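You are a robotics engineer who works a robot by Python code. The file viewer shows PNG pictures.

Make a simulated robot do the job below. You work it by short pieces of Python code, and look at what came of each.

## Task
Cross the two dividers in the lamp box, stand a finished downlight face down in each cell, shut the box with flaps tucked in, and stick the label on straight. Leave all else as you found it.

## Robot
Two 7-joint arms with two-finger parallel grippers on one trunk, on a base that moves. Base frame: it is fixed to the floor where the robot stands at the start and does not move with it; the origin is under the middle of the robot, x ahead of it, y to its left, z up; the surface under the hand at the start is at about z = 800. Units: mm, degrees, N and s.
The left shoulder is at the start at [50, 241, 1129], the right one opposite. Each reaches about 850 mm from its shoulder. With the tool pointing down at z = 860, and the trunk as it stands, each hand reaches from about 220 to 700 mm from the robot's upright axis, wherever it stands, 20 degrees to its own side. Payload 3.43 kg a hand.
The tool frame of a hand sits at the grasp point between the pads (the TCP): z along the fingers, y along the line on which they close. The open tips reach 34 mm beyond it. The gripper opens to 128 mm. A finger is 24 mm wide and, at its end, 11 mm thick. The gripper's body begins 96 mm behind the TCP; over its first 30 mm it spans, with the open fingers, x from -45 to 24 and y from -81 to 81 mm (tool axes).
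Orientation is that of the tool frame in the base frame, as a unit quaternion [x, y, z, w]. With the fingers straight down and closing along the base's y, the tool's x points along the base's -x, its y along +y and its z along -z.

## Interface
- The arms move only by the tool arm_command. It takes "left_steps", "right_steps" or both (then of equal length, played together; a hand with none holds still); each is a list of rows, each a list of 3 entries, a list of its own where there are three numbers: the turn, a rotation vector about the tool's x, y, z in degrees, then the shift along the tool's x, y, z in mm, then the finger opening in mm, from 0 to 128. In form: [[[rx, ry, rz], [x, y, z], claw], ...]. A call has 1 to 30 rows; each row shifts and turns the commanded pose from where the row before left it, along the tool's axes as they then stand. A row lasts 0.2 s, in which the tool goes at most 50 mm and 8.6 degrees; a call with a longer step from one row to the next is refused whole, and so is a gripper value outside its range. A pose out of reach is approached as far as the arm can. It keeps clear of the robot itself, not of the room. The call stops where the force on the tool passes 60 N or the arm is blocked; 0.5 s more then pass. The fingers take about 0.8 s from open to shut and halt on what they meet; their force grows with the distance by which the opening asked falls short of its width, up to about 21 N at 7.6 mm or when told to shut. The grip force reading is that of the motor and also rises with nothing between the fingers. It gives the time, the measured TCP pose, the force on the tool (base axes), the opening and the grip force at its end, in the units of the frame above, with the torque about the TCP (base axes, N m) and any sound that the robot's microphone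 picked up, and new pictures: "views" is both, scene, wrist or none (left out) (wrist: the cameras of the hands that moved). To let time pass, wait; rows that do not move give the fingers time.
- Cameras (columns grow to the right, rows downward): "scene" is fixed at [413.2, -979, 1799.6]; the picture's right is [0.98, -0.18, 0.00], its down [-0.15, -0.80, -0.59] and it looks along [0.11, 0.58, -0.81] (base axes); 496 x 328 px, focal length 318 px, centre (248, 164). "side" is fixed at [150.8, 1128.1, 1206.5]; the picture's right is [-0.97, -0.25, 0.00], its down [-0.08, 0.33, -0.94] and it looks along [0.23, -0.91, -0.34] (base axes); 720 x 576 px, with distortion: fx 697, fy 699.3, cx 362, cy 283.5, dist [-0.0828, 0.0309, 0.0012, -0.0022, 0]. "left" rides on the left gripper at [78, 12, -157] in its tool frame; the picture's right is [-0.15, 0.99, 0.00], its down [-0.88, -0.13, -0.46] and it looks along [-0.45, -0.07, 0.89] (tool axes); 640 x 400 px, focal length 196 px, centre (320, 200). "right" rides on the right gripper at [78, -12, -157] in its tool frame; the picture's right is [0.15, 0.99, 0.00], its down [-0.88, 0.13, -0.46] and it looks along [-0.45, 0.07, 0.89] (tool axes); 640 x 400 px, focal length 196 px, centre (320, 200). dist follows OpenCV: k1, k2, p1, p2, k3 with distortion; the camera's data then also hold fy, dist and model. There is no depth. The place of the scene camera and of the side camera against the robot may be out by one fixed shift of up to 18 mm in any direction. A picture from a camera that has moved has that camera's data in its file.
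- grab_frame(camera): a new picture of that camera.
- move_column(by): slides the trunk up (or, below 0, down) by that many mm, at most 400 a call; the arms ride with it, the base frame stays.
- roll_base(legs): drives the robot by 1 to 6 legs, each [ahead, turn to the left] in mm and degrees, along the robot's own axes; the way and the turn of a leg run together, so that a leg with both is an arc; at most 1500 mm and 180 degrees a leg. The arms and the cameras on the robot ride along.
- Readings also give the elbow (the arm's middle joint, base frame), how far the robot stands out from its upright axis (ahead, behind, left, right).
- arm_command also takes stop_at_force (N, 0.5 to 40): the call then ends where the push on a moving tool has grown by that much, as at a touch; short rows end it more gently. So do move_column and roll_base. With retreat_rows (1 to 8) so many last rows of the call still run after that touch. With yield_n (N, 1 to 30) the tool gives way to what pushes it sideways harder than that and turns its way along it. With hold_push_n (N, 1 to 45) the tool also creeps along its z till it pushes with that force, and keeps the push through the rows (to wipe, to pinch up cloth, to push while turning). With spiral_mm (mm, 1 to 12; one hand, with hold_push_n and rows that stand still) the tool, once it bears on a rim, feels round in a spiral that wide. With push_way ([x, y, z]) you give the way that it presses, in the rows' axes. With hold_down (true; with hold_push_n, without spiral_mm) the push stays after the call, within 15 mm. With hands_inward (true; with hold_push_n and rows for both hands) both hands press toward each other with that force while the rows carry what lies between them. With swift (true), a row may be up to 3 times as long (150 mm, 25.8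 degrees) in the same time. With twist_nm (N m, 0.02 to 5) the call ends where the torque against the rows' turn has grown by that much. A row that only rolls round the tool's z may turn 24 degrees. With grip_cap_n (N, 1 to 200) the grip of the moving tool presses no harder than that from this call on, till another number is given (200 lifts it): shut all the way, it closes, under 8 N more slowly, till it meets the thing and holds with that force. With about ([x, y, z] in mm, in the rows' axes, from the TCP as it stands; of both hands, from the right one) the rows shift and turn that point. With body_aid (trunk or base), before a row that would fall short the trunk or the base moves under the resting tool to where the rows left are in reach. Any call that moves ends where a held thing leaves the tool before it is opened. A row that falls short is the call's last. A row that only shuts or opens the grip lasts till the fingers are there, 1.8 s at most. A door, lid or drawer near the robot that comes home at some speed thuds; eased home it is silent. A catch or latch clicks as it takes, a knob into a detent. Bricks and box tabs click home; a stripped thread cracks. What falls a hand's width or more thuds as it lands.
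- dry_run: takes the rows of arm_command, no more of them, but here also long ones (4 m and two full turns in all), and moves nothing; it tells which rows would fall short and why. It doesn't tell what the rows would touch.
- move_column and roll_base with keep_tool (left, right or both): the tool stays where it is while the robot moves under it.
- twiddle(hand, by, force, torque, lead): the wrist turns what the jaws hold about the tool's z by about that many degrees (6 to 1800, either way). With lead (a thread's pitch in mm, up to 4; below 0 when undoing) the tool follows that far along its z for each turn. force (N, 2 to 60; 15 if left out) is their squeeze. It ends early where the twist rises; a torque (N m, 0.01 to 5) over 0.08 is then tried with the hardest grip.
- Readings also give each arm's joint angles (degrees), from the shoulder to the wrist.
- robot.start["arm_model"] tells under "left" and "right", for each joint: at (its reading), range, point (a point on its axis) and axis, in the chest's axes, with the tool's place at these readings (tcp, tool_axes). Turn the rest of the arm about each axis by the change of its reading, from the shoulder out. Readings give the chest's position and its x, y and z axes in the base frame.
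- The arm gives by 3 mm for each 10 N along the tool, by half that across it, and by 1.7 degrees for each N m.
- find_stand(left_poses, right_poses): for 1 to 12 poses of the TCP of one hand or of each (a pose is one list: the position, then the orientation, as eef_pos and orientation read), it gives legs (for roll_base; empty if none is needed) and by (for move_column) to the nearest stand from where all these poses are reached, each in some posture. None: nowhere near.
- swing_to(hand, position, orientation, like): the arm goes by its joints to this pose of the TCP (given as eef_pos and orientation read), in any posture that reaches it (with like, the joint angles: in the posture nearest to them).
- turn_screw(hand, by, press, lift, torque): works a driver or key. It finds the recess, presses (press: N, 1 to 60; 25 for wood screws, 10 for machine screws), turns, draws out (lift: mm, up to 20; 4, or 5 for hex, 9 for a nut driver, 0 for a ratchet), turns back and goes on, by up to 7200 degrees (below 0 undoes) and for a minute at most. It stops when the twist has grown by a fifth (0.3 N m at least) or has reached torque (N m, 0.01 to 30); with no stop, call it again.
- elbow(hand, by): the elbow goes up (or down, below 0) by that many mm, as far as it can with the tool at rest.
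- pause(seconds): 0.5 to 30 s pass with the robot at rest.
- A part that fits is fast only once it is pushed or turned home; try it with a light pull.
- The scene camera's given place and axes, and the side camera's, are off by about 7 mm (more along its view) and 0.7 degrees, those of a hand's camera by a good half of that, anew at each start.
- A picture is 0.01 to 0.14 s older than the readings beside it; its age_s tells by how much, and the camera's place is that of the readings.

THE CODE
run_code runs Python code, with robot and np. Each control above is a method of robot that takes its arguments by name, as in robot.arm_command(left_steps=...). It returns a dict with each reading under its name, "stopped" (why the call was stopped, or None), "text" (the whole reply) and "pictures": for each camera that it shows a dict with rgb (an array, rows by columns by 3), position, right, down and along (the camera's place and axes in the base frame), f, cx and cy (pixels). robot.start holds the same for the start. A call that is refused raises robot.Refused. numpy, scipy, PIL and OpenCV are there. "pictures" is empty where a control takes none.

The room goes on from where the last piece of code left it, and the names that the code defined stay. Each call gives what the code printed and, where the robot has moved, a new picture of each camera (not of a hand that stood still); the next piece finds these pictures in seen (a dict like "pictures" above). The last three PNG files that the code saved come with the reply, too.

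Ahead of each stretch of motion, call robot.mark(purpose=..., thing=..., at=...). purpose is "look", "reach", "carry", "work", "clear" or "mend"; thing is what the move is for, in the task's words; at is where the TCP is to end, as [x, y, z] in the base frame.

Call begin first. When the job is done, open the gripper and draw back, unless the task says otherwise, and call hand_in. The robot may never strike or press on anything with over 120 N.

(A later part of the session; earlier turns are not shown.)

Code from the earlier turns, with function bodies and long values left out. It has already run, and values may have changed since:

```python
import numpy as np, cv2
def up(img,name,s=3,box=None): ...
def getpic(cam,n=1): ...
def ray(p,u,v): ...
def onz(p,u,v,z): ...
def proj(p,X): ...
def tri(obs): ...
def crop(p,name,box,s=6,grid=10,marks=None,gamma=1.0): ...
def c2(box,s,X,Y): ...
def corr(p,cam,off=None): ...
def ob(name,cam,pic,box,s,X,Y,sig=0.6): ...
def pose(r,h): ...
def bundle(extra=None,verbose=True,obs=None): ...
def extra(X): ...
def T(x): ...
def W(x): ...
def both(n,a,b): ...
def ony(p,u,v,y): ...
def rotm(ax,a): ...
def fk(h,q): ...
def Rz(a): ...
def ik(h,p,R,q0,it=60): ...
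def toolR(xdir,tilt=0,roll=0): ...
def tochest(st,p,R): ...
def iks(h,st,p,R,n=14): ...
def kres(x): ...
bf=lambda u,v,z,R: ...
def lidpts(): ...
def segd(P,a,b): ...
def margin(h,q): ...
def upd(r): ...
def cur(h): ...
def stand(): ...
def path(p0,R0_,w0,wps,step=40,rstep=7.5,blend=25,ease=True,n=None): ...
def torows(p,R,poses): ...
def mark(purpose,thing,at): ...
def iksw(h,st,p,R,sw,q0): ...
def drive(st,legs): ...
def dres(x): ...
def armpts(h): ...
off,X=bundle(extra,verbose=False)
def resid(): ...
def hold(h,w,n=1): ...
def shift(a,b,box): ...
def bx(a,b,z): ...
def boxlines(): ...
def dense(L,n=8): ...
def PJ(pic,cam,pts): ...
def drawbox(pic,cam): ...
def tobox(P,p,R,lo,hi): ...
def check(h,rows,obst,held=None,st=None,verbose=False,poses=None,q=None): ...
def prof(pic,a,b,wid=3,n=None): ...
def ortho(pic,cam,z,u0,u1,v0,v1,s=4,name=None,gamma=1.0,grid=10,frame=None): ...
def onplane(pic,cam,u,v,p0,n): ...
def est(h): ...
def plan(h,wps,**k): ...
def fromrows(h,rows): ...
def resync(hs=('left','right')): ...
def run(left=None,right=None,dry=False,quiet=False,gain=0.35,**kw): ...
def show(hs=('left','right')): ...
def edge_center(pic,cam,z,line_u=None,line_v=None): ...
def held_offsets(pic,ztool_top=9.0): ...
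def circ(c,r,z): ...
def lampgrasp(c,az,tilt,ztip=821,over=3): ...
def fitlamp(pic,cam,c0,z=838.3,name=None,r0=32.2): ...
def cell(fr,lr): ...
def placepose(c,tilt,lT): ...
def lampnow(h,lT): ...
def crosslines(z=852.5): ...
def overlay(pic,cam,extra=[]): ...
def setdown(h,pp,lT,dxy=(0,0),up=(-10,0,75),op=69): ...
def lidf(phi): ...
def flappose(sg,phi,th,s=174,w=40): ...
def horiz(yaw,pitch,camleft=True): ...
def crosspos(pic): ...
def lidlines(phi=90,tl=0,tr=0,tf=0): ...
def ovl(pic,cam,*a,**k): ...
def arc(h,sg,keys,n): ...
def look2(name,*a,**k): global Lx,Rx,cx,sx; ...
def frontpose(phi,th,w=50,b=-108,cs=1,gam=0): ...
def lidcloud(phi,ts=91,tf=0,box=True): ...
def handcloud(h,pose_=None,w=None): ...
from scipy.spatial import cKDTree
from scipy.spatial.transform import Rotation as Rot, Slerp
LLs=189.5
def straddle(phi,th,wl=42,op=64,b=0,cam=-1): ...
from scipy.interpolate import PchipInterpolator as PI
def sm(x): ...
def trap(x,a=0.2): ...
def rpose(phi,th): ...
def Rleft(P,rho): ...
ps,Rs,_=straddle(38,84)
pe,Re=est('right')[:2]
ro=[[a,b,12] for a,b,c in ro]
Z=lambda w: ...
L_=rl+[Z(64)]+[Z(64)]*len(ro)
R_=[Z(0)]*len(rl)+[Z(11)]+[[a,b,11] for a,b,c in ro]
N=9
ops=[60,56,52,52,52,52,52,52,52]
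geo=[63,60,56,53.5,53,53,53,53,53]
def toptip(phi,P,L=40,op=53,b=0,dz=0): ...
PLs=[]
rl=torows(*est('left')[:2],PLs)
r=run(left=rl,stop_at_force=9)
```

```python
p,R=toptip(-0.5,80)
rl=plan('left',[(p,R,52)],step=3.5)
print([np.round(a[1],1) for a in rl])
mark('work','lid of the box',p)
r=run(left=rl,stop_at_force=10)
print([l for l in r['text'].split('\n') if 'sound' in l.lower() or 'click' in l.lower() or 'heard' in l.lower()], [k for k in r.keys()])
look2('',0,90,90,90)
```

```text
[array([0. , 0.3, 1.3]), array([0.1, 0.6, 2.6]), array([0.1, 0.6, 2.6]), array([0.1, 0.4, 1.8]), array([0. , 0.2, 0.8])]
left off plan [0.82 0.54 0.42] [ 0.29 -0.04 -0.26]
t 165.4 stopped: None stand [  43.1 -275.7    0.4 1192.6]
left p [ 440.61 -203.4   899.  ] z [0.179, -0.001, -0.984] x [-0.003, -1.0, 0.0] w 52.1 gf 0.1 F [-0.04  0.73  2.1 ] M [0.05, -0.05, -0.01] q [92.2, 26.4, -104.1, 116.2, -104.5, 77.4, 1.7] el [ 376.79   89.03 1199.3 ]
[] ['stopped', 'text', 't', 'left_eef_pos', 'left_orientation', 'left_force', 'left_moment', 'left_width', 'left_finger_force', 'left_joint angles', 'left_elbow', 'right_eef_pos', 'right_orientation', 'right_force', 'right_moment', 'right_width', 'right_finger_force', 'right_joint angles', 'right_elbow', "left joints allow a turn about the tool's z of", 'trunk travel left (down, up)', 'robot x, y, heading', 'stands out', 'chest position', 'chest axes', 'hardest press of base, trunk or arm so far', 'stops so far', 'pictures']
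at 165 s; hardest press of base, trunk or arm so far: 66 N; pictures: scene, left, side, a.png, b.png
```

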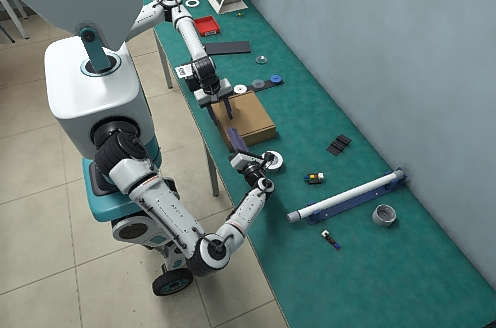

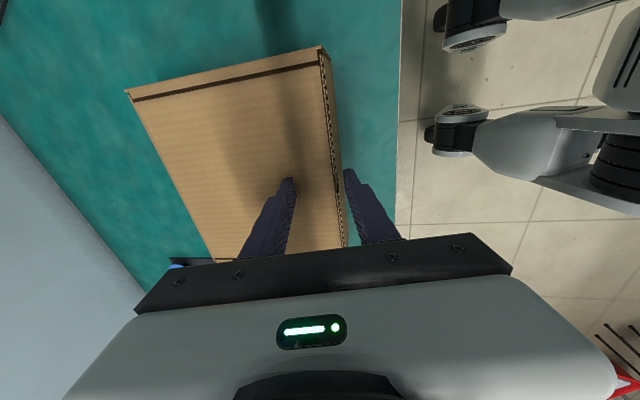

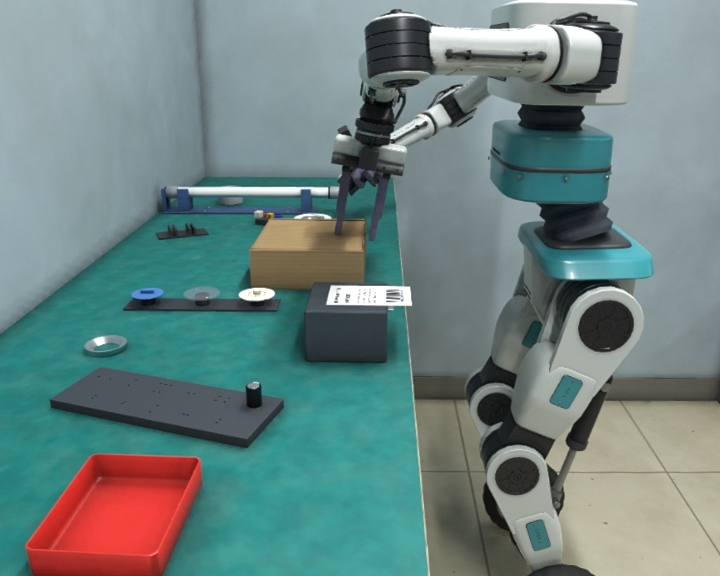

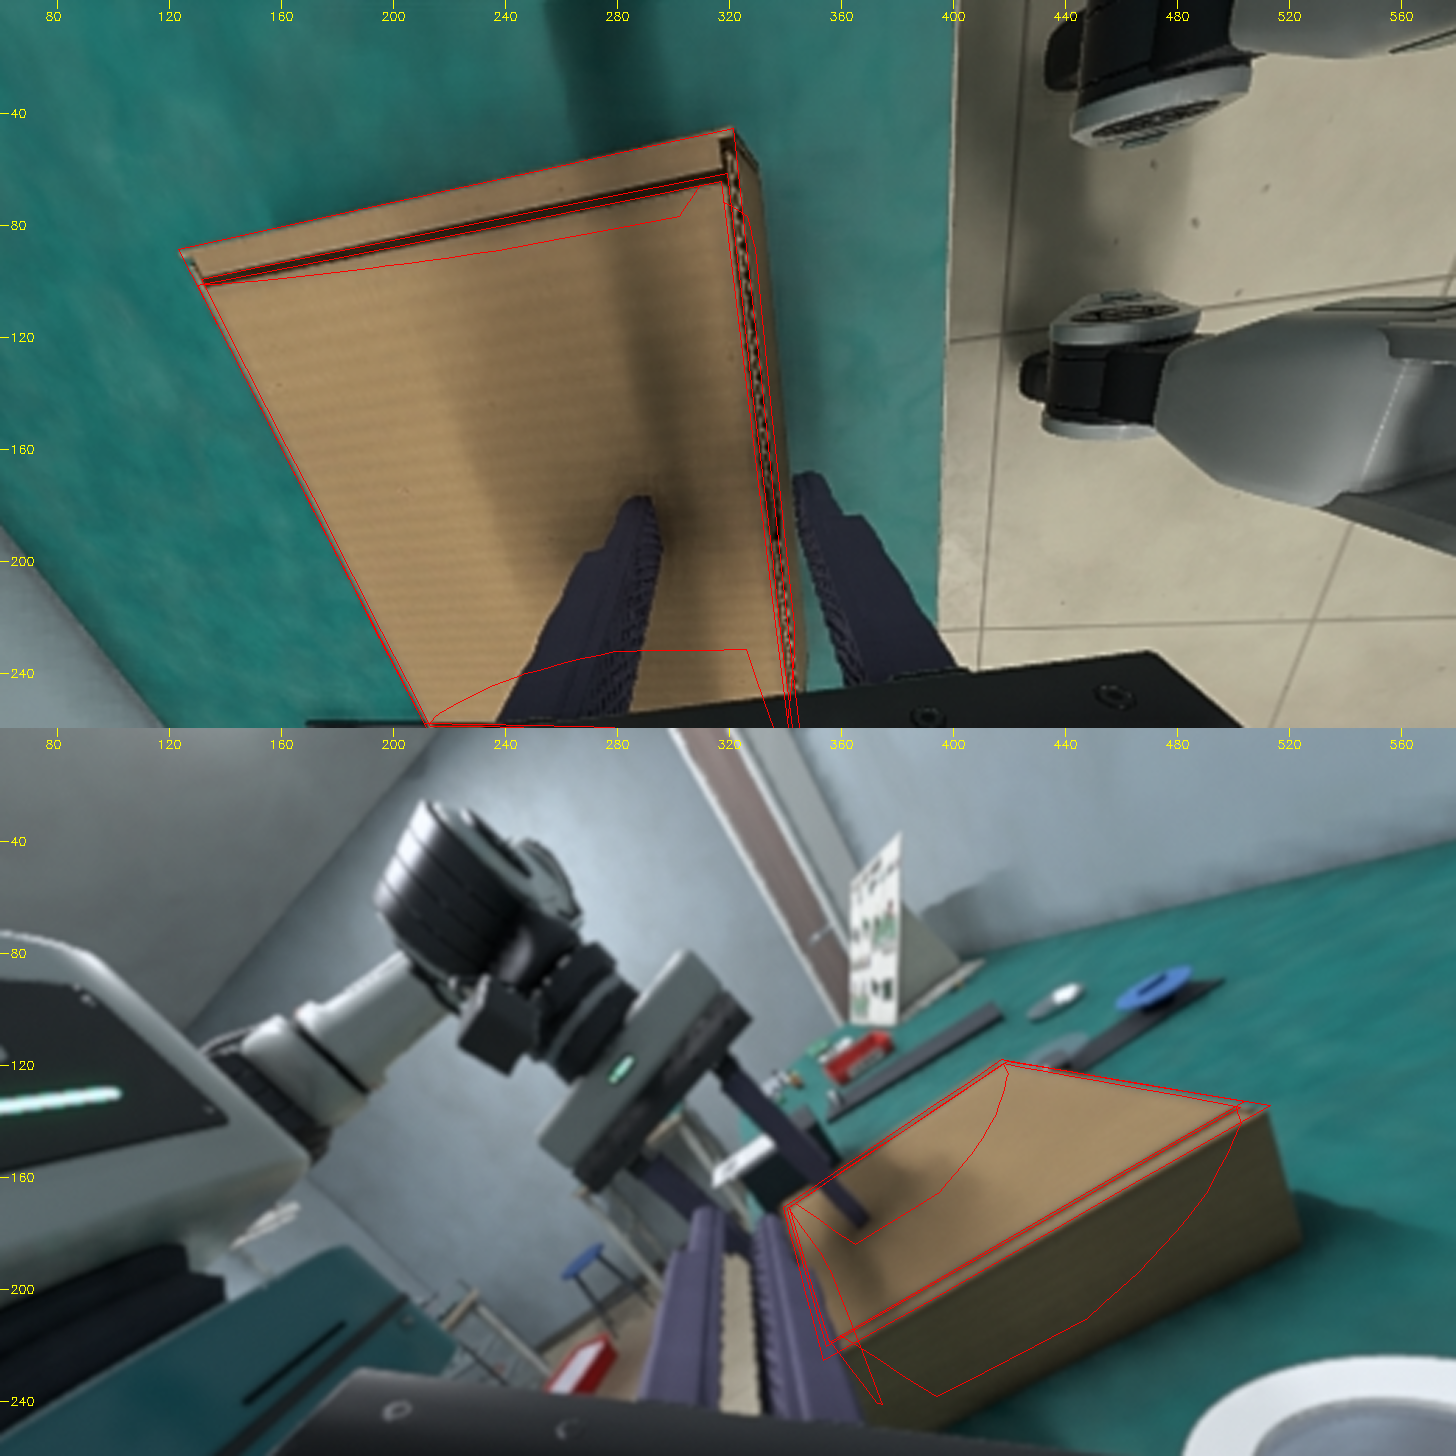

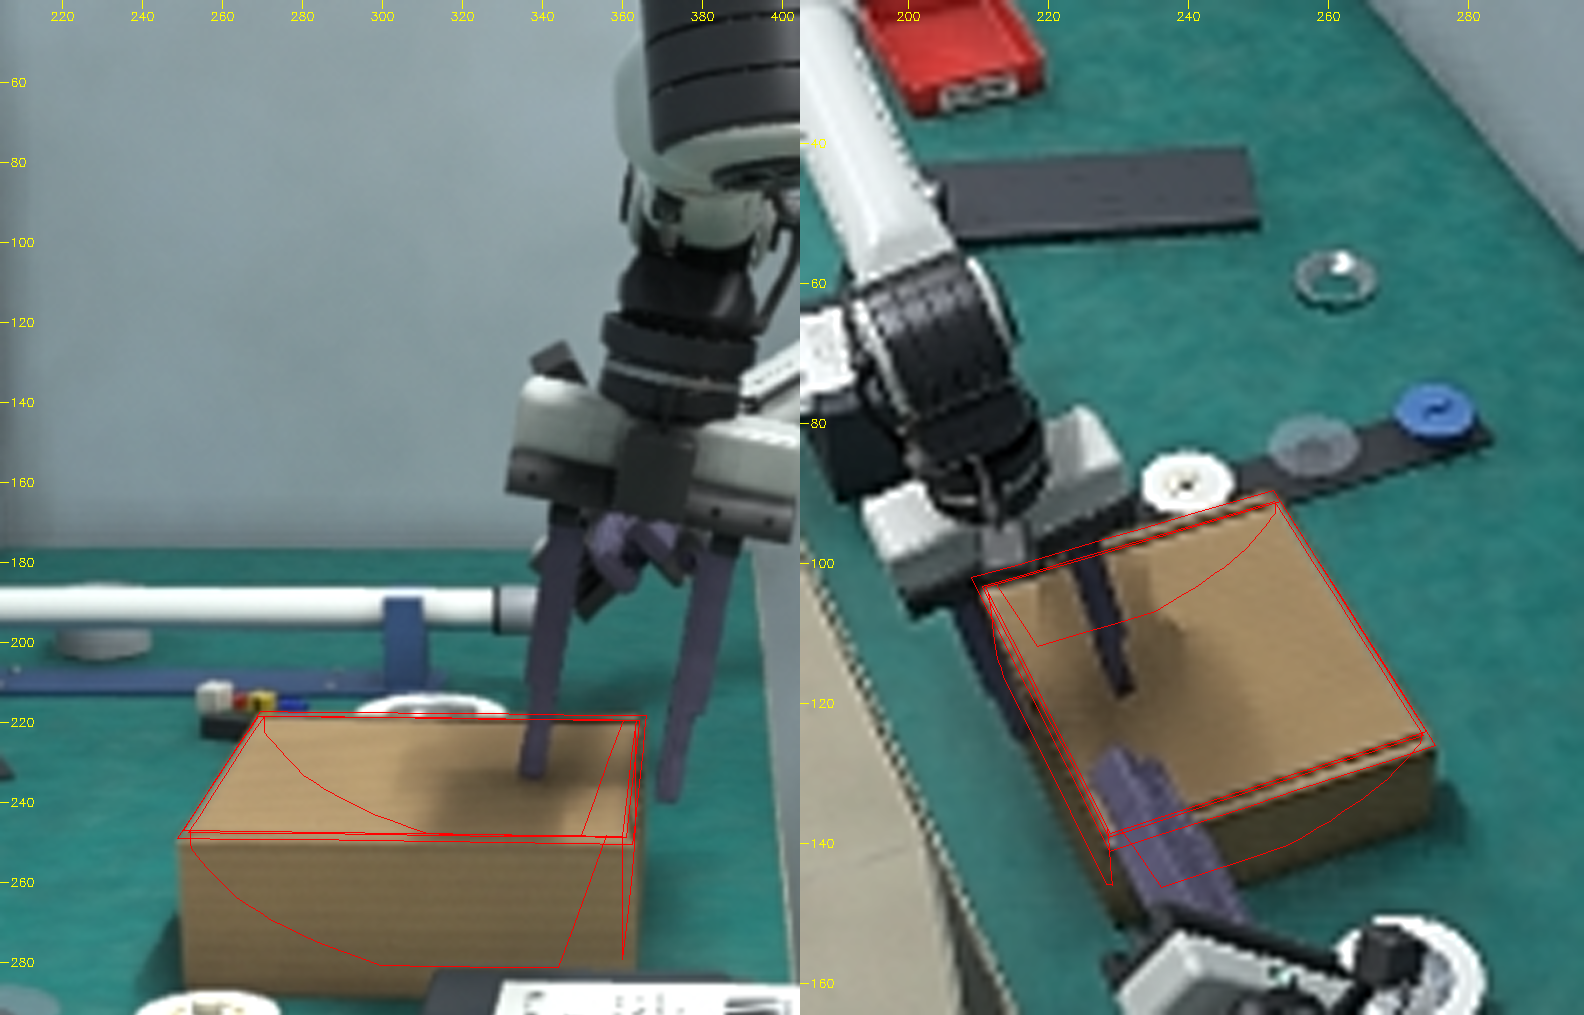

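```python
pl=getpic('left',4); pr=getpic('right',4); psd=getpic('side',6)
crop(pl,'a.png',(280,35,360,115),14,10,gamma=0.8)
crop(psd,'b.png',(240,205,385,295),10,10,gamma=0.8)
crop(pr,'c.png',(330,110,530,240),7,10,gamma=0.7)
```

```text
at 165 s; hardest press of base, trunk or arm so far: 66 N; pictures: a.png, b.png, c.png
```

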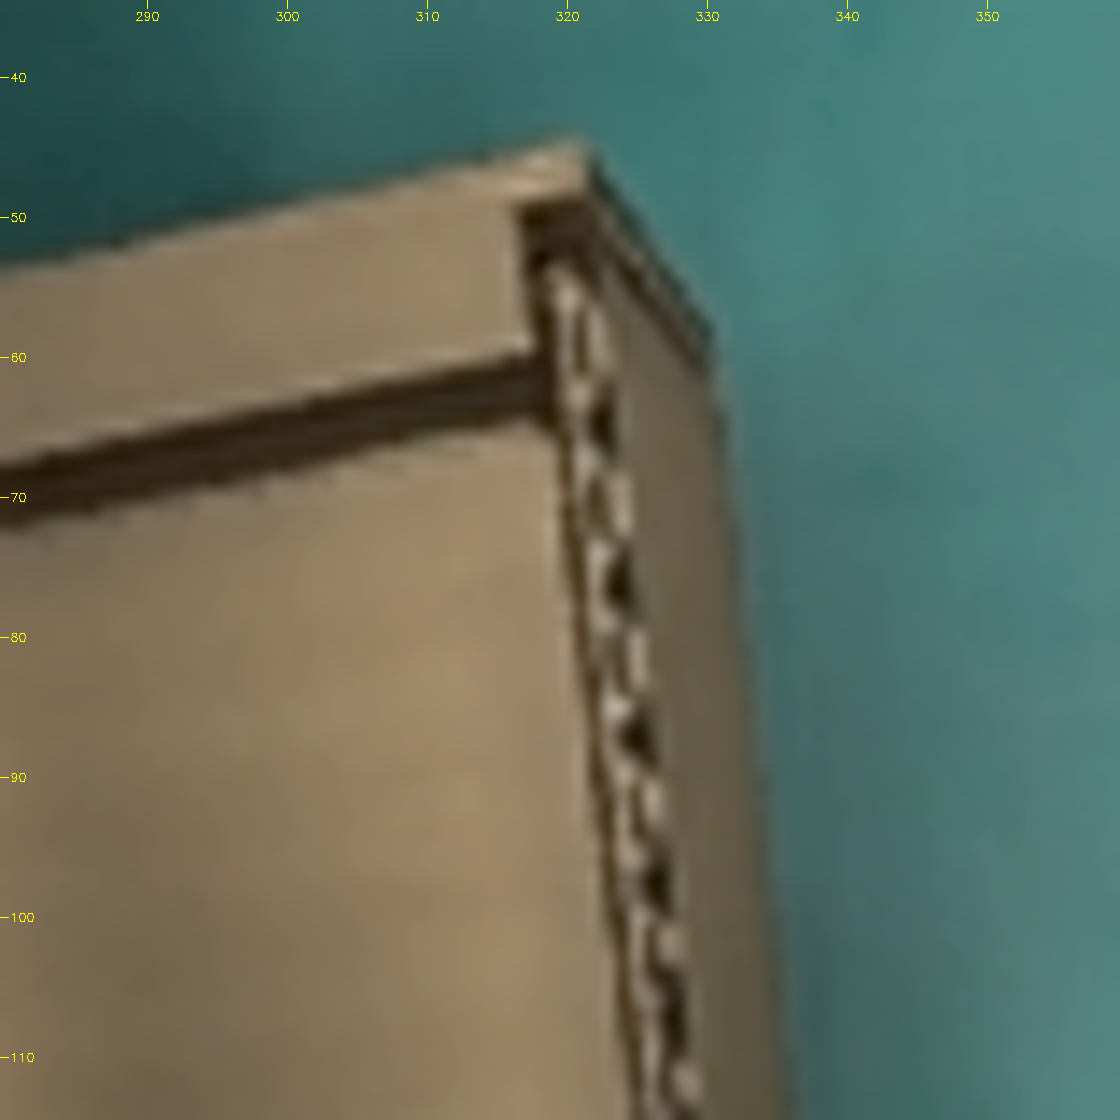

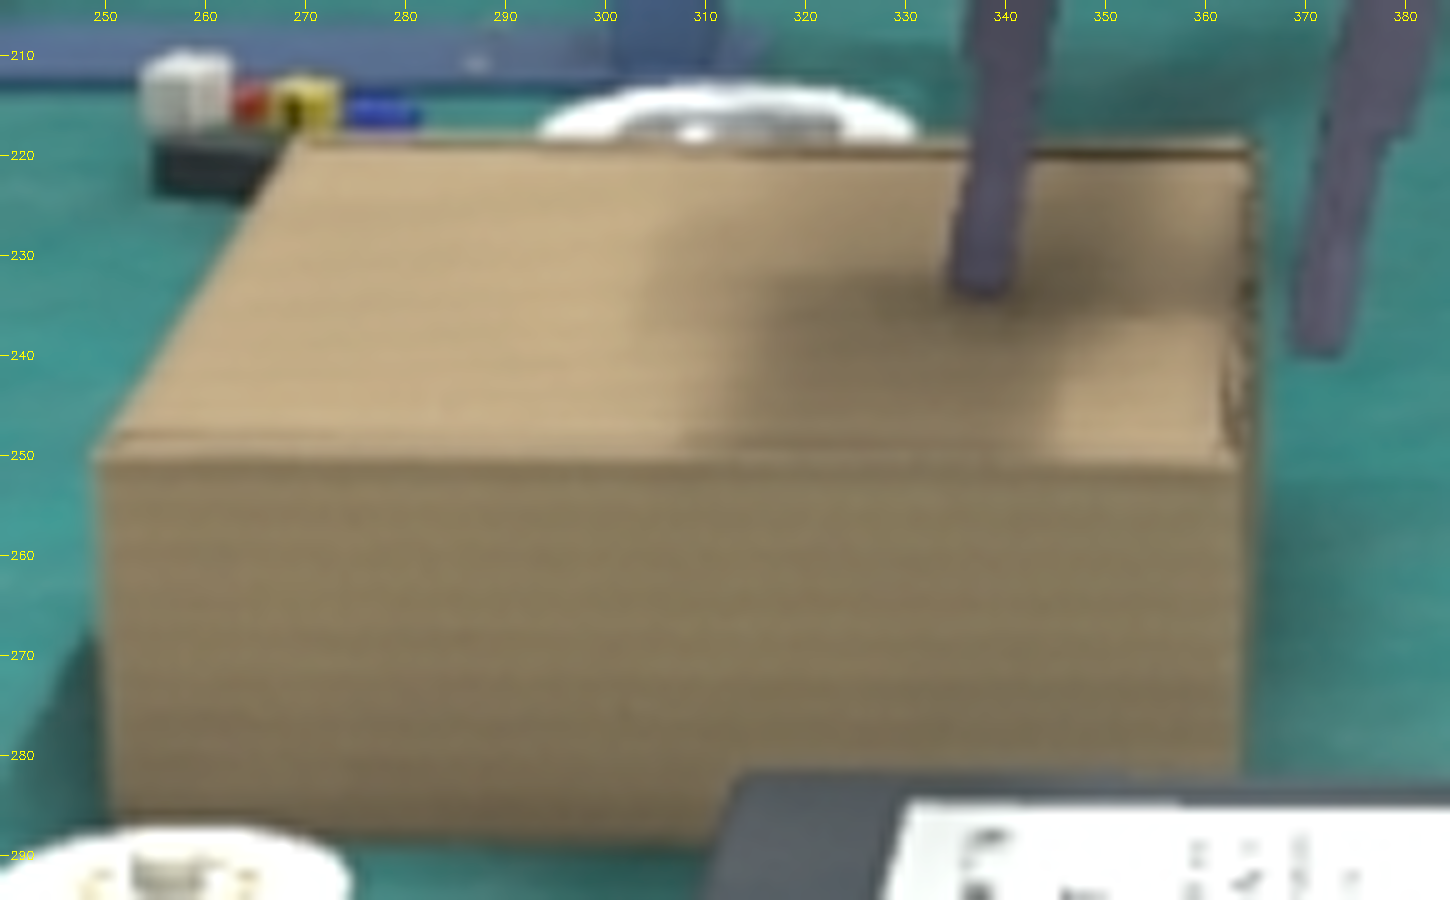

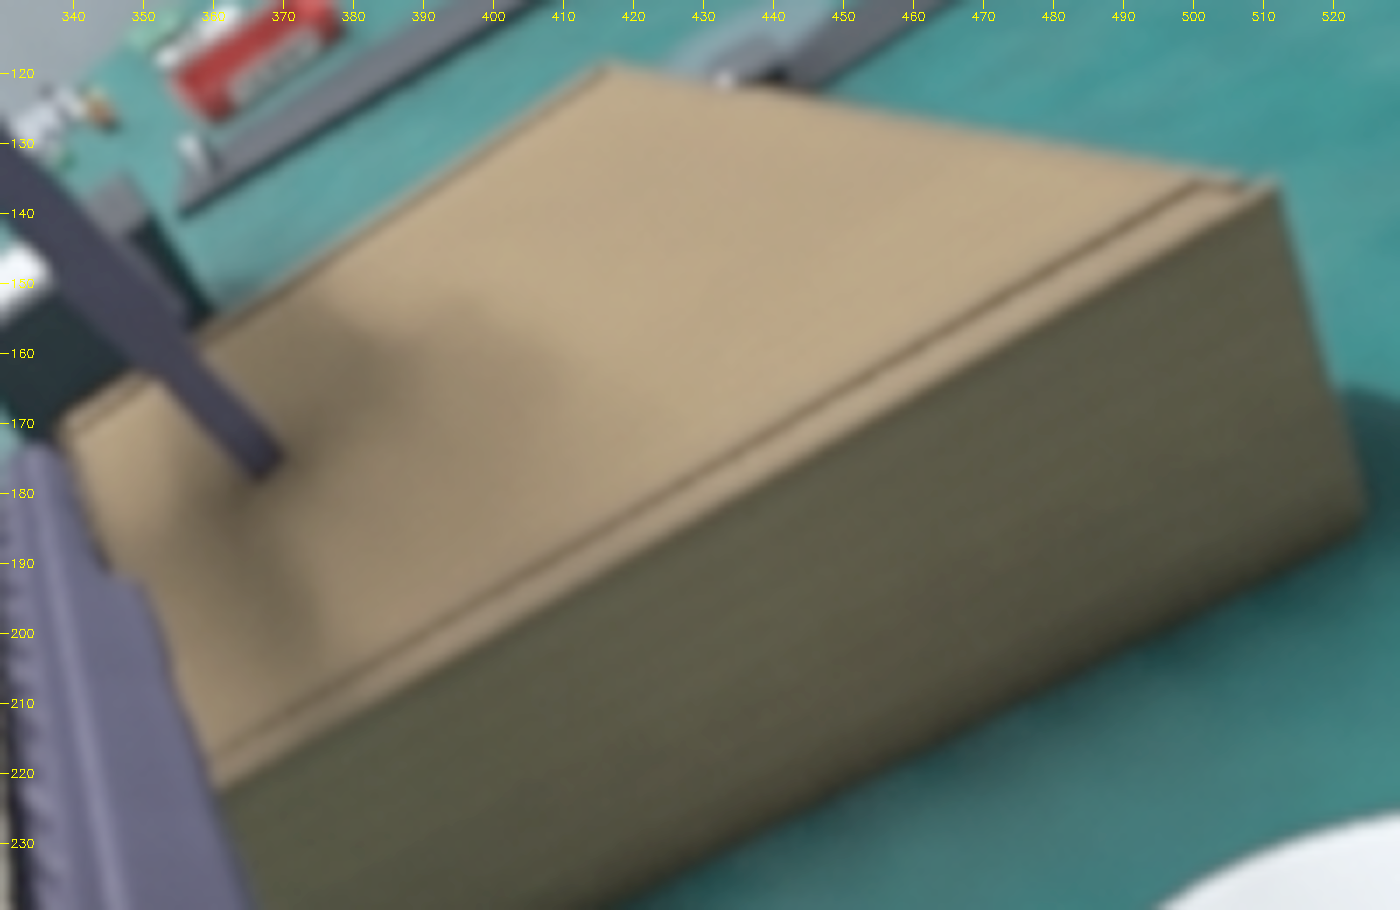

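```python
p,R=est('left')[:2]
d=R.T@np.array([0,0,-1.0])
rl=[[[0,0,0],list(d*1.25),52] for i in range(4)]
mark('work','lid of the box',p+[0,0,-5])
r=run(left=rl,stop_at_force=5)
print([l for l in r['text'].split('\n') if 'sound' in l.lower() or 'click' in l.lower() or 'heard' in l.lower()], [k for k in r.keys() if 'left' not in k and 'right' not in k])
psd=getpic('side',6)
crop(psd,'b.png',(240,205,385,295),10,10,gamma=0.8)
```

```text
left off plan [-1.14 -1.12  4.97] [ 0.02 -0.05 -0.17]
t 166.8 stopped: stopped in row 4 (left hand): the force on the tool changed by as much as was asked; the commanded pose now lies on the row's line, as far along as the tool got stand [  43.1 -275.7    0.4 1192.5]
left p [ 438.94 -204.86  898.7 ] z [0.176, -0.0, -0.984] x [-0.003, -1.0, -0.0] w 52.1 gf 0.0 F [-0.11  0.43  1.2 ] M [-0.01, 0.01, 0.03] q [91.9, 26.4, -104.2, 116.0, -104.7, 77.3, 1.7] el [ 374.71   88.48 1196.6 ]
[] ['stopped', 'text', 't', 'robot x, y, heading', 'stands out', 'chest position', 'chest axes', 'hardest press of base, trunk or arm so far', 'stops so far', 'pictures']
at 167 s; hardest press of base, trunk or arm so far: 66 N; pictures: scene, side, b.png
```

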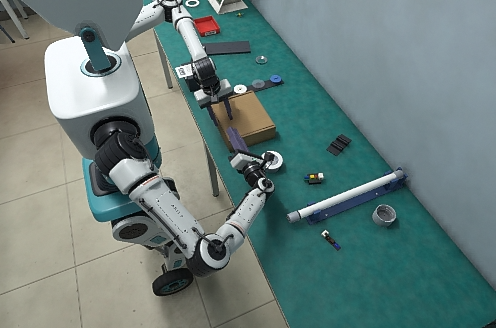

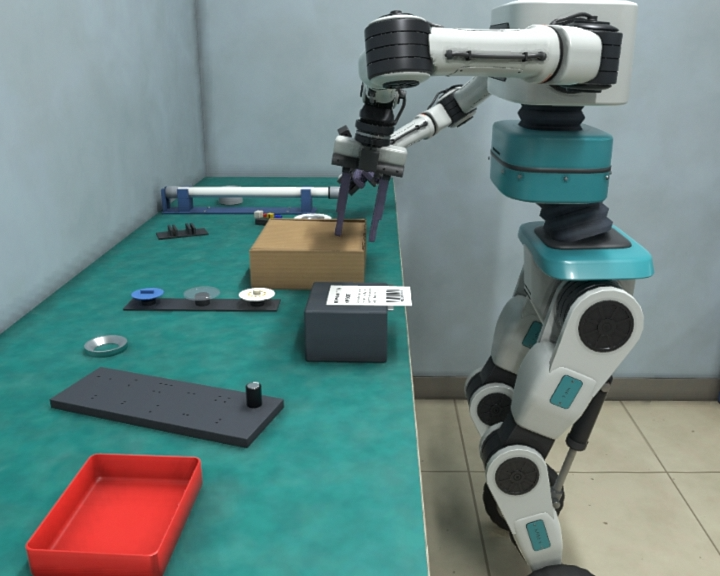

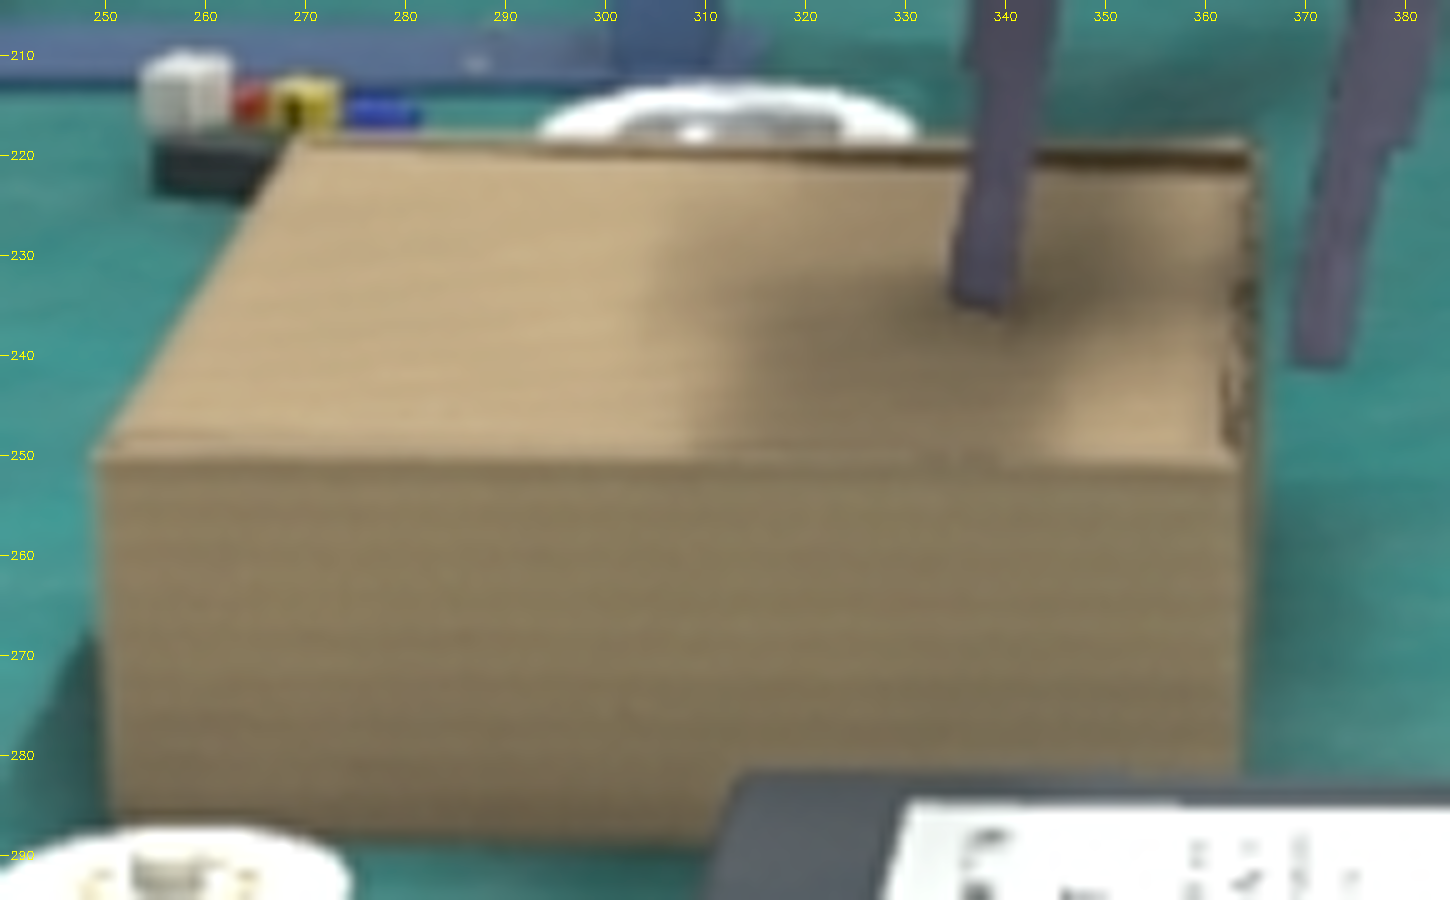

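```python
resync()
psd=getpic('side',8); psc=getpic('scene',8)
crop(psd,'a.png',(295,270,425,370),10,10,gamma=1.0)
for k in ('lFL','lFR','lBL','lBR'): print(k,T(X[k]).round(1))
for cl in (True,False):
    for yaw in (-30,-40,-50):
        R=horiz(yaw,0,cl); tip=np.array([371,150,873.3]); p=tip-34*R[:,2]
        s1=iks('left',stand(),p,R)
        Rp=Rot.from_rotvec([0,np.radians(12),0]).as_matrix()@R; p2=np.array([485,-195,890])-34*Rp[:,2]
        s2=iks('left',stand(),p2,Rp)
        print(cl,yaw,'x',R[:,0],'y',R[:,1]); print('  pick',[np.round(s,0).tolist() for s in s1[:4]]); print('  place',[np.round(s,0).tolist() for s in s2[:4]])
print([j['range'] for j in robot.start['arm_model']['left']['joints']] if 'joints' in robot.start['arm_model']['left'] else robot.start['arm_model']['left'].keys())
```

```text
lFL [356.6 179.1 873.1]
lFR [355.8 103.4 873.5]
lBL [471.  178.2 873.3]
lBR [470.1 101.5 873.6]
True -30 x [0.5  0.87 0.  ] y [ 0. -0.  1.]
Traceback (most recent call last):
  File "code85", line 11, in <module>
    print(cl,yaw,'x',R[:,0],'y',R[:,1]); print('  pick',[np.round(s,0).tolist() for s in s1[:4]]); print('  place',[np.round(s,0).tolist() for s in s2[:4]])
                                                         ~~~~~~~~^^^^^
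ValueError: setting an array element with a sequence. The requested array has an inhomogeneous shape after 1 dimensions. The detected shape was (3,) + inhomogeneous part.
at 167 s; hardest press of base, trunk or arm so far: 66 N; pictures: a.png
```

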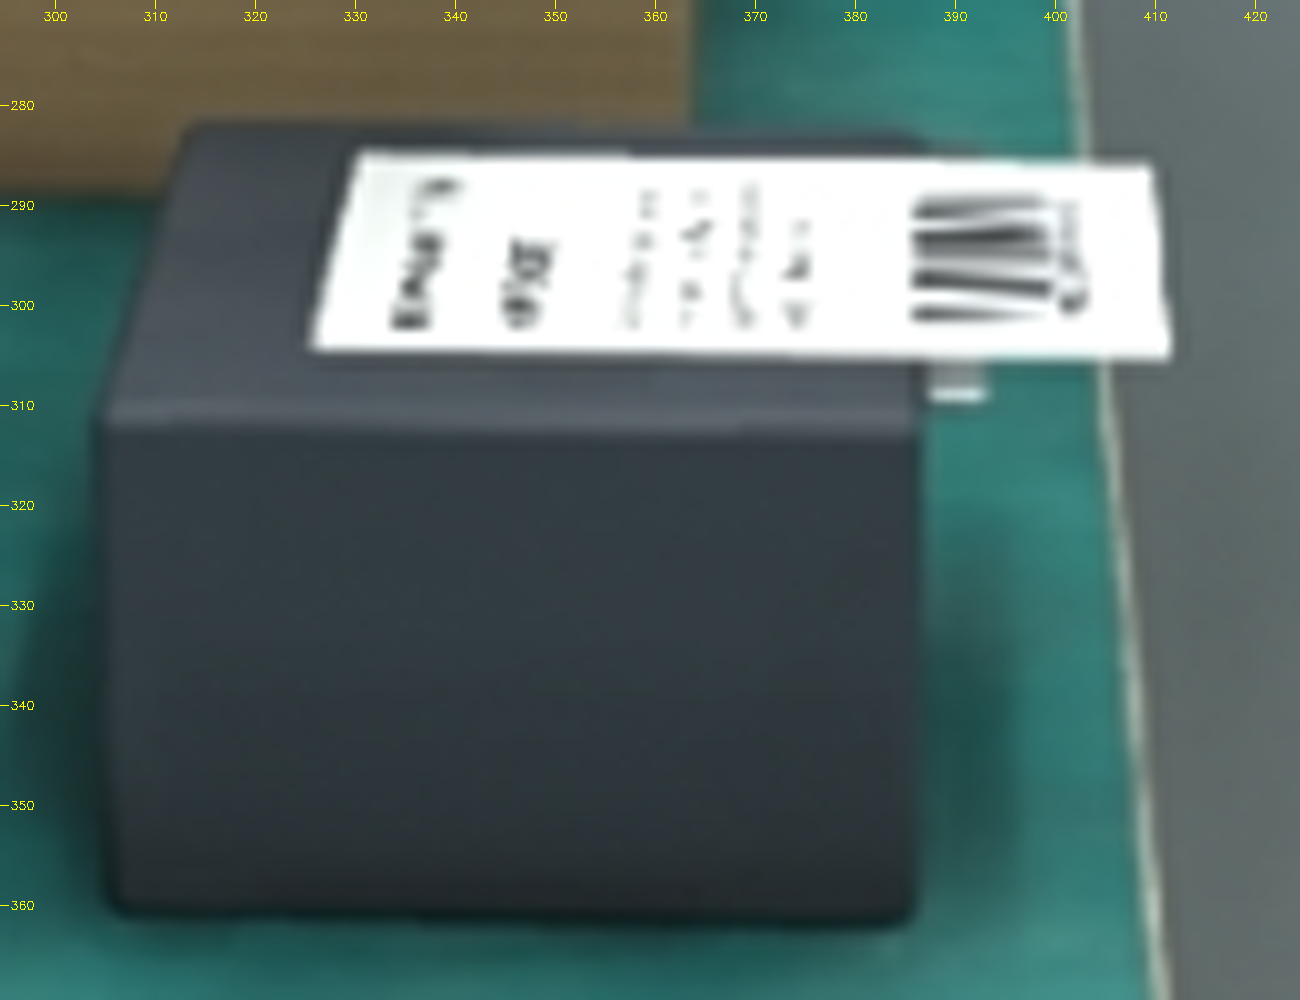

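```python
am=robot.start['arm_model']['left']
try:
    print([j['range'] for j in am['joints']])
except Exception as e: print(am)
for cl in (True,False):
    for yaw in (-30,-40,-50):
        R=horiz(yaw,0,cl); tip=np.array([371,150,873.3]); p=tip-34*R[:,2]
        s1=iks('left',stand(),p,R)
        Rp=Rot.from_rotvec([0,np.radians(12),0]).as_matrix()@R; p2=np.array([485,-195,890])-34*Rp[:,2]
        s2=iks('left',stand(),p2,Rp)
        print(cl,yaw,'x',R[:,0],'y',R[:,1])
        for s in s1[:4]: print('  pick',[np.round(a,0).tolist() for a in s])
        for s in s2[:4]: print('  place',[np.round(a,0).tolist() for a in s])
```

```text
{'at': [112.31, 20.38, -92.66, 91.65, -68.95, 94.48, -108.29], 'range': [[-66.0, 170.0], [-23.0, 147.0], [-147.0, 147.0], [2.0, 144.0], [-164.0, 164.0], [-115.0, 115.0], [-172.0, 172.0]], 'point': [[50.0, 176.8, 0.0], [50.0, 241.2, 0.0], [130.7, 273.5, 33.1], [325.6, 330.4, 112.1], [373.3, 245.9, 126.8], [437.4, 52.9, 142.9], [437.5, 52.9, 87.9]], 'axis': [[0.0, -1.0, 0.0], [-0.3795, 0.0, 0.9252], [-0.8673, -0.3482, -0.3558], [0.3642, 0.0435, -0.9303], [-0.3142, 0.9461, -0.0787], [0.949, 0.3152, 0.0002], [-0.0004, 0.0005, 1.0]], 'slides': [False, False, False, False, False, False, False], 'tcp': [437.5, 52.8, -93.1], 'tool_axes': [[-1.0, -0.0015, -0.0004], [-0.0015, 1.0, -0.0005], [0.0004, -0.0005, -1.0]]}
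True -30 x [0.5  0.87 0.  ] y [ 0. -0.  1.]
  pick [[-64.0, 89.0, -16.0, 92.0, -122.0, -80.0, 93.0], [86.0, 276.0, 1170.0], [137.0, 285.0, 873.0]]
  pick [[-51.0, 36.0, 30.0, 92.0, 161.0, -61.0, 147.0], [-88.0, 155.0, 1025.0], [137.0, 285.0, 873.0]]
  pick [[168.0, 90.0, 111.0, 92.0, 59.0, 81.0, -87.0], [92.0, 276.0, 1170.0], [137.0, 285.0, 873.0]]
  pick [[63.0, 89.0, -145.0, 92.0, 60.0, 82.0, -88.0], [96.0, 276.0, 1171.0], [137.0, 285.0, 873.0]]
  place [[32.0, 57.0, -89.0, 128.0, -56.0, -47.0, 18.0], [188.0, 216.0, 1036.0], [256.0, -60.0, 939.0]]
  place [[66.0, 50.0, -128.0, 128.0, -55.0, -65.0, 33.0], [276.0, 196.0, 1095.0], [256.0, -60.0, 939.0]]
  place [[78.0, 42.0, -143.0, 128.0, -52.0, -75.0, 41.0], [321.0, 164.0, 1128.0], [256.0, -60.0, 939.0]]
  place [[-29.0, -21.0, 5.0, 128.0, 56.0, -50.0, -158.0], [-32.0, -144.0, 930.0], [256.0, -60.0, 939.0]]
True -40 x [0.64 0.77 0.  ] y [ 0. -0.  1.]
  pick [[-3.0, 10.0, 73.0, 83.0, -84.0, 113.0, 1.0], [79.0, 36.0, 890.0], [164.0, 323.0, 873.0]]
  pick [[168.0, 92.0, 116.0, 83.0, 47.0, 83.0, -77.0], [92.0, 275.0, 1161.0], [164.0, 324.0, 873.0]]
  pick [[-47.0, 45.0, 26.0, 83.0, 162.0, -71.0, 148.0], [-53.0, 189.0, 1032.0], [164.0, 323.0, 873.0]]
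  pick [[26.0, 88.0, -104.0, 83.0, -131.0, -84.0, 102.0], [99.0, 275.0, 1163.0], [164.0, 323.0, 873.0]]
  place [[-13.0, 43.0, -29.0, 124.0, -162.0, 7.0, 108.0], [54.0, 171.0, 963.0], [283.0, -22.0, 933.0]]
  place [[82.0, 48.0, -145.0, 124.0, -65.0, -60.0, 51.0], [301.0, 190.0, 1146.0], [283.0, -22.0, 933.0]]
  place [[-21.0, -21.0, 15.0, 124.0, -117.0, 67.0, 20.0], [7.0, -141.0, 913.0], [283.0, -21.0, 933.0]]
  place [[-19.0, 33.0, -19.0, 124.0, -121.0, 15.0, 61.0], [23.0, 131.0, 938.0], [283.0, -22.0, 933.0]]
True -50 x [0.77 0.64 0.  ] y [ 0. -0.  1.]
  pick [[-7.0, 20.0, 61.0, 72.0, -76.0, 113.0, -3.0], [67.0, 88.0, 908.0], [197.0, 357.0, 873.0]]
  pick [[152.0, 143.0, -145.0, 72.0, 137.0, -91.0, 163.0], [-8.0, 161.0, 973.0], [197.0, 357.0, 873.0]]
  pick [[154.0, 145.0, -142.0, 72.0, -46.0, 92.0, -15.0], [-4.0, 153.0, 964.0], [198.0, 357.0, 874.0]]
  pick [[-7.0, 20.0, 61.0, 72.0, -76.0, 113.0, -3.0], [66.0, 88.0, 908.0], [197.0, 357.0, 873.0]]
  place [[-1.0, 54.0, -39.0, 117.0, 162.0, -6.0, 155.0], [101.0, 209.0, 1000.0], [315.0, 12.0, 926.0]]
  place [[-11.0, 43.0, -23.0, 117.0, 107.0, -17.0, -157.0], [62.0, 170.0, 961.0], [315.0, 12.0, 926.0]]
  place [[-16.0, -3.0, 10.0, 117.0, -104.0, 64.0, 25.0], [22.0, -46.0, 890.0], [315.0, 12.0, 926.0]]
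  place [[-11.0, -21.0, 24.0, 117.0, -113.0, 83.0, 19.0], [56.0, -138.0, 902.0], [315.0, 12.0, 926.0]]
False -30 x [-0.5  -0.87 -0.  ] y [ 0.  0. -1.]
  pick [[-51.0, 37.0, 30.0, 92.0, 162.0, -60.0, -33.0], [-88.0, 158.0, 1027.0], [137.0, 285.0, 873.0]]
  pick [[-59.0, 89.0, -22.0, 92.0, 59.0, 81.0, 93.0], [88.0, 276.0, 1170.0], [137.0, 285.0, 873.0]]
  pick [[-62.0, 89.0, -18.0, 92.0, -122.0, -81.0, -87.0], [87.0, 276.0, 1170.0], [137.0, 285.0, 873.0]]
  pick [[-64.0, 58.0, 16.0, 92.0, 18.0, 60.0, 120.0], [-47.0, 230.0, 1105.0], [137.0, 285.0, 873.0]]
  place [[-24.0, 23.0, -19.0, 128.0, -162.0, 17.0, -90.0], [-9.0, 81.0, 922.0], [256.0, -60.0, 939.0]]
  place [[-29.0, -21.0, 5.0, 128.0, 56.0, -50.0, 22.0], [-32.0, -144.0, 930.0], [256.0, -60.0, 939.0]]
  place [[-24.0, 23.0, -19.0, 128.0, -162.0, 17.0, -91.0], [-9.0, 80.0, 922.0], [256.0, -60.0, 939.0]]
  place [[48.0, 56.0, -107.0, 128.0, 124.0, 55.0, 25.0], [227.0, 213.0, 1062.0], [256.0, -60.0, 939.0]]
False -40 x [-0.64 -0.77 -0.  ] y [ 0.  0. -1.]
  pick [[63.0, 87.0, -143.0, 83.0, 51.0, 86.0, 101.0], [109.0, 275.0, 1165.0], [164.0, 324.0, 873.0]]
  pick [[-37.0, 87.0, -37.0, 83.0, -135.0, -82.0, -75.0], [84.0, 275.0, 1159.0], [164.0, 323.0, 873.0]]
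  pick [[-59.0, 68.0, 8.0, 83.0, 19.0, 71.0, 122.0], [1.0, 253.0, 1116.0], [164.0, 324.0, 874.0]]
  pick [[-30.0, 26.0, 44.0, 82.0, 130.0, -85.0, -12.0], [-35.0, 111.0, 949.0], [164.0, 324.0, 873.0]]
  place [[-13.0, 43.0, -29.0, 124.0, -162.0, 7.0, -72.0], [54.0, 171.0, 963.0], [283.0, -21.0, 933.0]]
  place [[-7.0, 50.0, -38.0, 124.0, -39.0, -9.0, 170.0], [80.0, 195.0, 983.0], [283.0, -21.0, 933.0]]
  place [[-21.0, -21.0, 15.0, 124.0, 63.0, -67.0, 20.0], [8.0, -141.0, 913.0], [283.0, -21.0, 933.0]]
  place [[-21.0, -21.0, 15.0, 124.0, -117.0, 67.0, -160.0], [8.0, -141.0, 913.0], [283.0, -21.0, 933.0]]
False -50 x [-0.77 -0.64 -0.  ] y [ 0.  0. -1.]
  pick [[168.0, 96.0, 125.0, 72.0, -147.0, -86.0, -65.0], [90.0, 272.0, 1141.0], [197.0, 357.0, 873.0]]
  pick [[66.0, 82.0, -145.0, 72.0, -134.0, -92.0, -72.0], [134.0, 271.0, 1154.0], [198.0, 357.0, 873.0]]
  pick [[-44.0, 72.0, -5.0, 72.0, 13.0, 81.0, 128.0], [36.0, 259.0, 1108.0], [198.0, 357.0, 873.0]]
  pick [[168.0, 96.0, 125.0, 72.0, 33.0, 86.0, 115.0], [90.0, 272.0, 1141.0], [197.0, 357.0, 873.0]]
  place [[4.0, 58.0, -47.0, 117.0, -153.0, -7.0, -67.0], [117.0, 220.0, 1015.0], [315.0, 12.0, 926.0]]
  place [[82.0, 54.0, -142.0, 117.0, -84.0, -47.0, -112.0], [279.0, 210.0, 1149.0], [315.0, 12.0, 926.0]]
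  place [[-7.0, 49.0, -31.0, 117.0, -56.0, 10.0, -170.0], [82.0, 193.0, 981.0], [315.0, 12.0, 926.0]]
  place [[-7.0, 49.0, -30.0, 117.0, -57.0, 11.0, -169.0], [80.0, 192.0, 980.0], [315.0, 12.0, 926.0]]
at 167 s; hardest press of base, trunk or arm so far: 66 N; pictures: none, as the robot has not moved
```

```python
def boxcloud(u0,u1,v0,v1,z0,z1,d=6):
    g=lambda a,b:np.linspace(a,b,max(2,int((b-a)/d)+1))
    U,V,Z_=np.meshgrid(g(u0,u1),g(v0,v1),g(z0,z1),indexing='ij'); P=np.c_[U.ravel(),V.ravel(),Z_.ravel()]
    m=(P[:,0]==u0)|(P[:,0]==u1)|(P[:,1]==v0)|(P[:,1]==v1)|(P[:,2]==z1)
    return P[m]
DISP=np.vstack([boxcloud(389,497,81,199,800,871),boxcloud(381,389,88,192,869,872,3)])
BOXC=boxcloud(426.5,622,-319,-90,800,870)
TAB=boxcloud(353,700,-800,600,770,800,12)
OB=np.vstack([DISP,BOXC,TAB,boxcloud(356,470,102,179,873,873.4,4)])
YW=-40
Rk=horiz(YW,0,False); TIPK=np.array([370.0,147,874.0]); pk_=TIPK-34*Rk[:,2]
ppk=pk_-38*Rk[:,2]
pL,RL=est('left')[:2]
N=16
tk=[0,2,4,8,12,14,16]
wp=np.array([pL,pL+[-2,8,26],pL+[-6,62,42],[410,20,942],[350,160,900],ppk+[6,-6,7],ppk])
fp=PI(tk,wp); sl=Slerp([0,1],Rot.from_matrix([RL,Rk]))
PL=[(fp(i),sl(float(trap((i-1)/14.5,0.18))).as_matrix(),52+(30-52)*float(sm((i-3)/8))) for i in range(1,N+1)]
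rl=torows(pL,RL,PL)
print([round(float(np.linalg.norm(a[0])),1) for a in rl],[round(float(np.linalg.norm(a[1])),1) for a in rl])
kt=cKDTree(OB)
print([round(float(kt.query(handcloud('left',P_[:2],P_[2]))[0].min())) for P_ in PL])
run(left=rl,dry=True)
check('left',rl,OB,verbose=True)
```

```text
[0.0, 1.4, 4.2, 6.9, 7.4, 7.4, 7.4, 7.4, 7.4, 7.4, 7.4, 7.4, 7.4, 5.7, 2.8, 0.4] [14.6, 13.0, 23.3, 33.8, 36.4, 42.5, 44.2, 41.4, 41.4, 44.3, 41.5, 32.4, 26.4, 17.9, 7.6, 3.4]
[10, 18, 26, 29, 27, 32, 61, 60, 27, 8, 1, 3, 4, 9, 13, 16]
dry 16 left hand would fall short: row 6, 7, 8, 9, 10, 11, 12, 13, 14, 15, 16 (row 6: joint 4 at its end (1 is at the shoulder); short by 20.0 mm and 4.0 degrees; another posture of the arm reaches the last pose; with body_aid the robot looks for a place from which the rows are in reach)
0 [ 438. -203.  913.] [  94.   27. -103.  117. -103.   79.    2.] [ 375.   91. 1206.]
1 [ 437. -197.  925.] [  95.   29. -102.  120. -103.   79.    2.] [ 371.  100. 1212.]
2 [ 435. -176.  935.] [  96.   35. -103.  126. -106.   78.    1.] [ 355.  128. 1218.]
3 [ 433. -143.  941.] [  97.   45. -105.  134. -115.   75.   -1.] [ 322.  173. 1216.]
4 [ 429. -107.  941.] [  96.   58. -108.  142. -125.   69.   -6.] [ 272.  219. 1207.]
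5 [424. -64. 942.] [  95.   74. -112.  142. -135.   60.  -16.] [ 191.  260. 1194.]
6 [418. -21. 942.] [  93.   93. -115.  142. -139.   46.  -31.] [  93.  276. 1184.]
7 [410.  20. 942.] [  88.  107. -115.  142. -135.   28.  -50.] [  18.  268. 1186.]
8 [399.  60. 937.] [  69.  113. -106.  137. -121.    5.  -72.] [  -9.  258. 1224.]
9 [383.  99. 926.] [  40.  113.  -93.  128. -126.  -23.  -71.] [  22.  258. 1271.]
10 [366. 135. 912.] [  37.  110.  -99.  116. -132.  -42.  -70.] [  35.  264. 1260.]
11 [350. 160. 900.] [  36.  105. -105.  104. -134.  -58.  -71.] [  50.  270. 1237.]
12 [333. 177. 889.] [  36.   98. -111.   93. -133.  -73.  -74.] [  69.  275. 1209.]
13 [321. 187. 881.] [  35.   92. -114.   85. -132.  -84.  -77.] [  86.  276. 1183.]
14 [317. 192. 876.] [  34.   89. -116.   80. -131.  -90.  -78.] [  95.  275. 1168.]
15 [315. 193. 874.] [  33.   88. -116.   79. -130.  -91.  -78.] [  97.  275. 1164.]
{'upper': (280, 0), 'elbow': (263, 0), 'fore': (177, 9), 'wrist': (110, 10), 'body': (76, 9), 'back': (80, 9), 'cam': (130, 10), 'fing': (0, 10), 'ikerr': (-51, 6), 'jm': (2, 4)}
at 167 s; hardest press of base, trunk or arm so far: 66 N; pictures: scene, side
```

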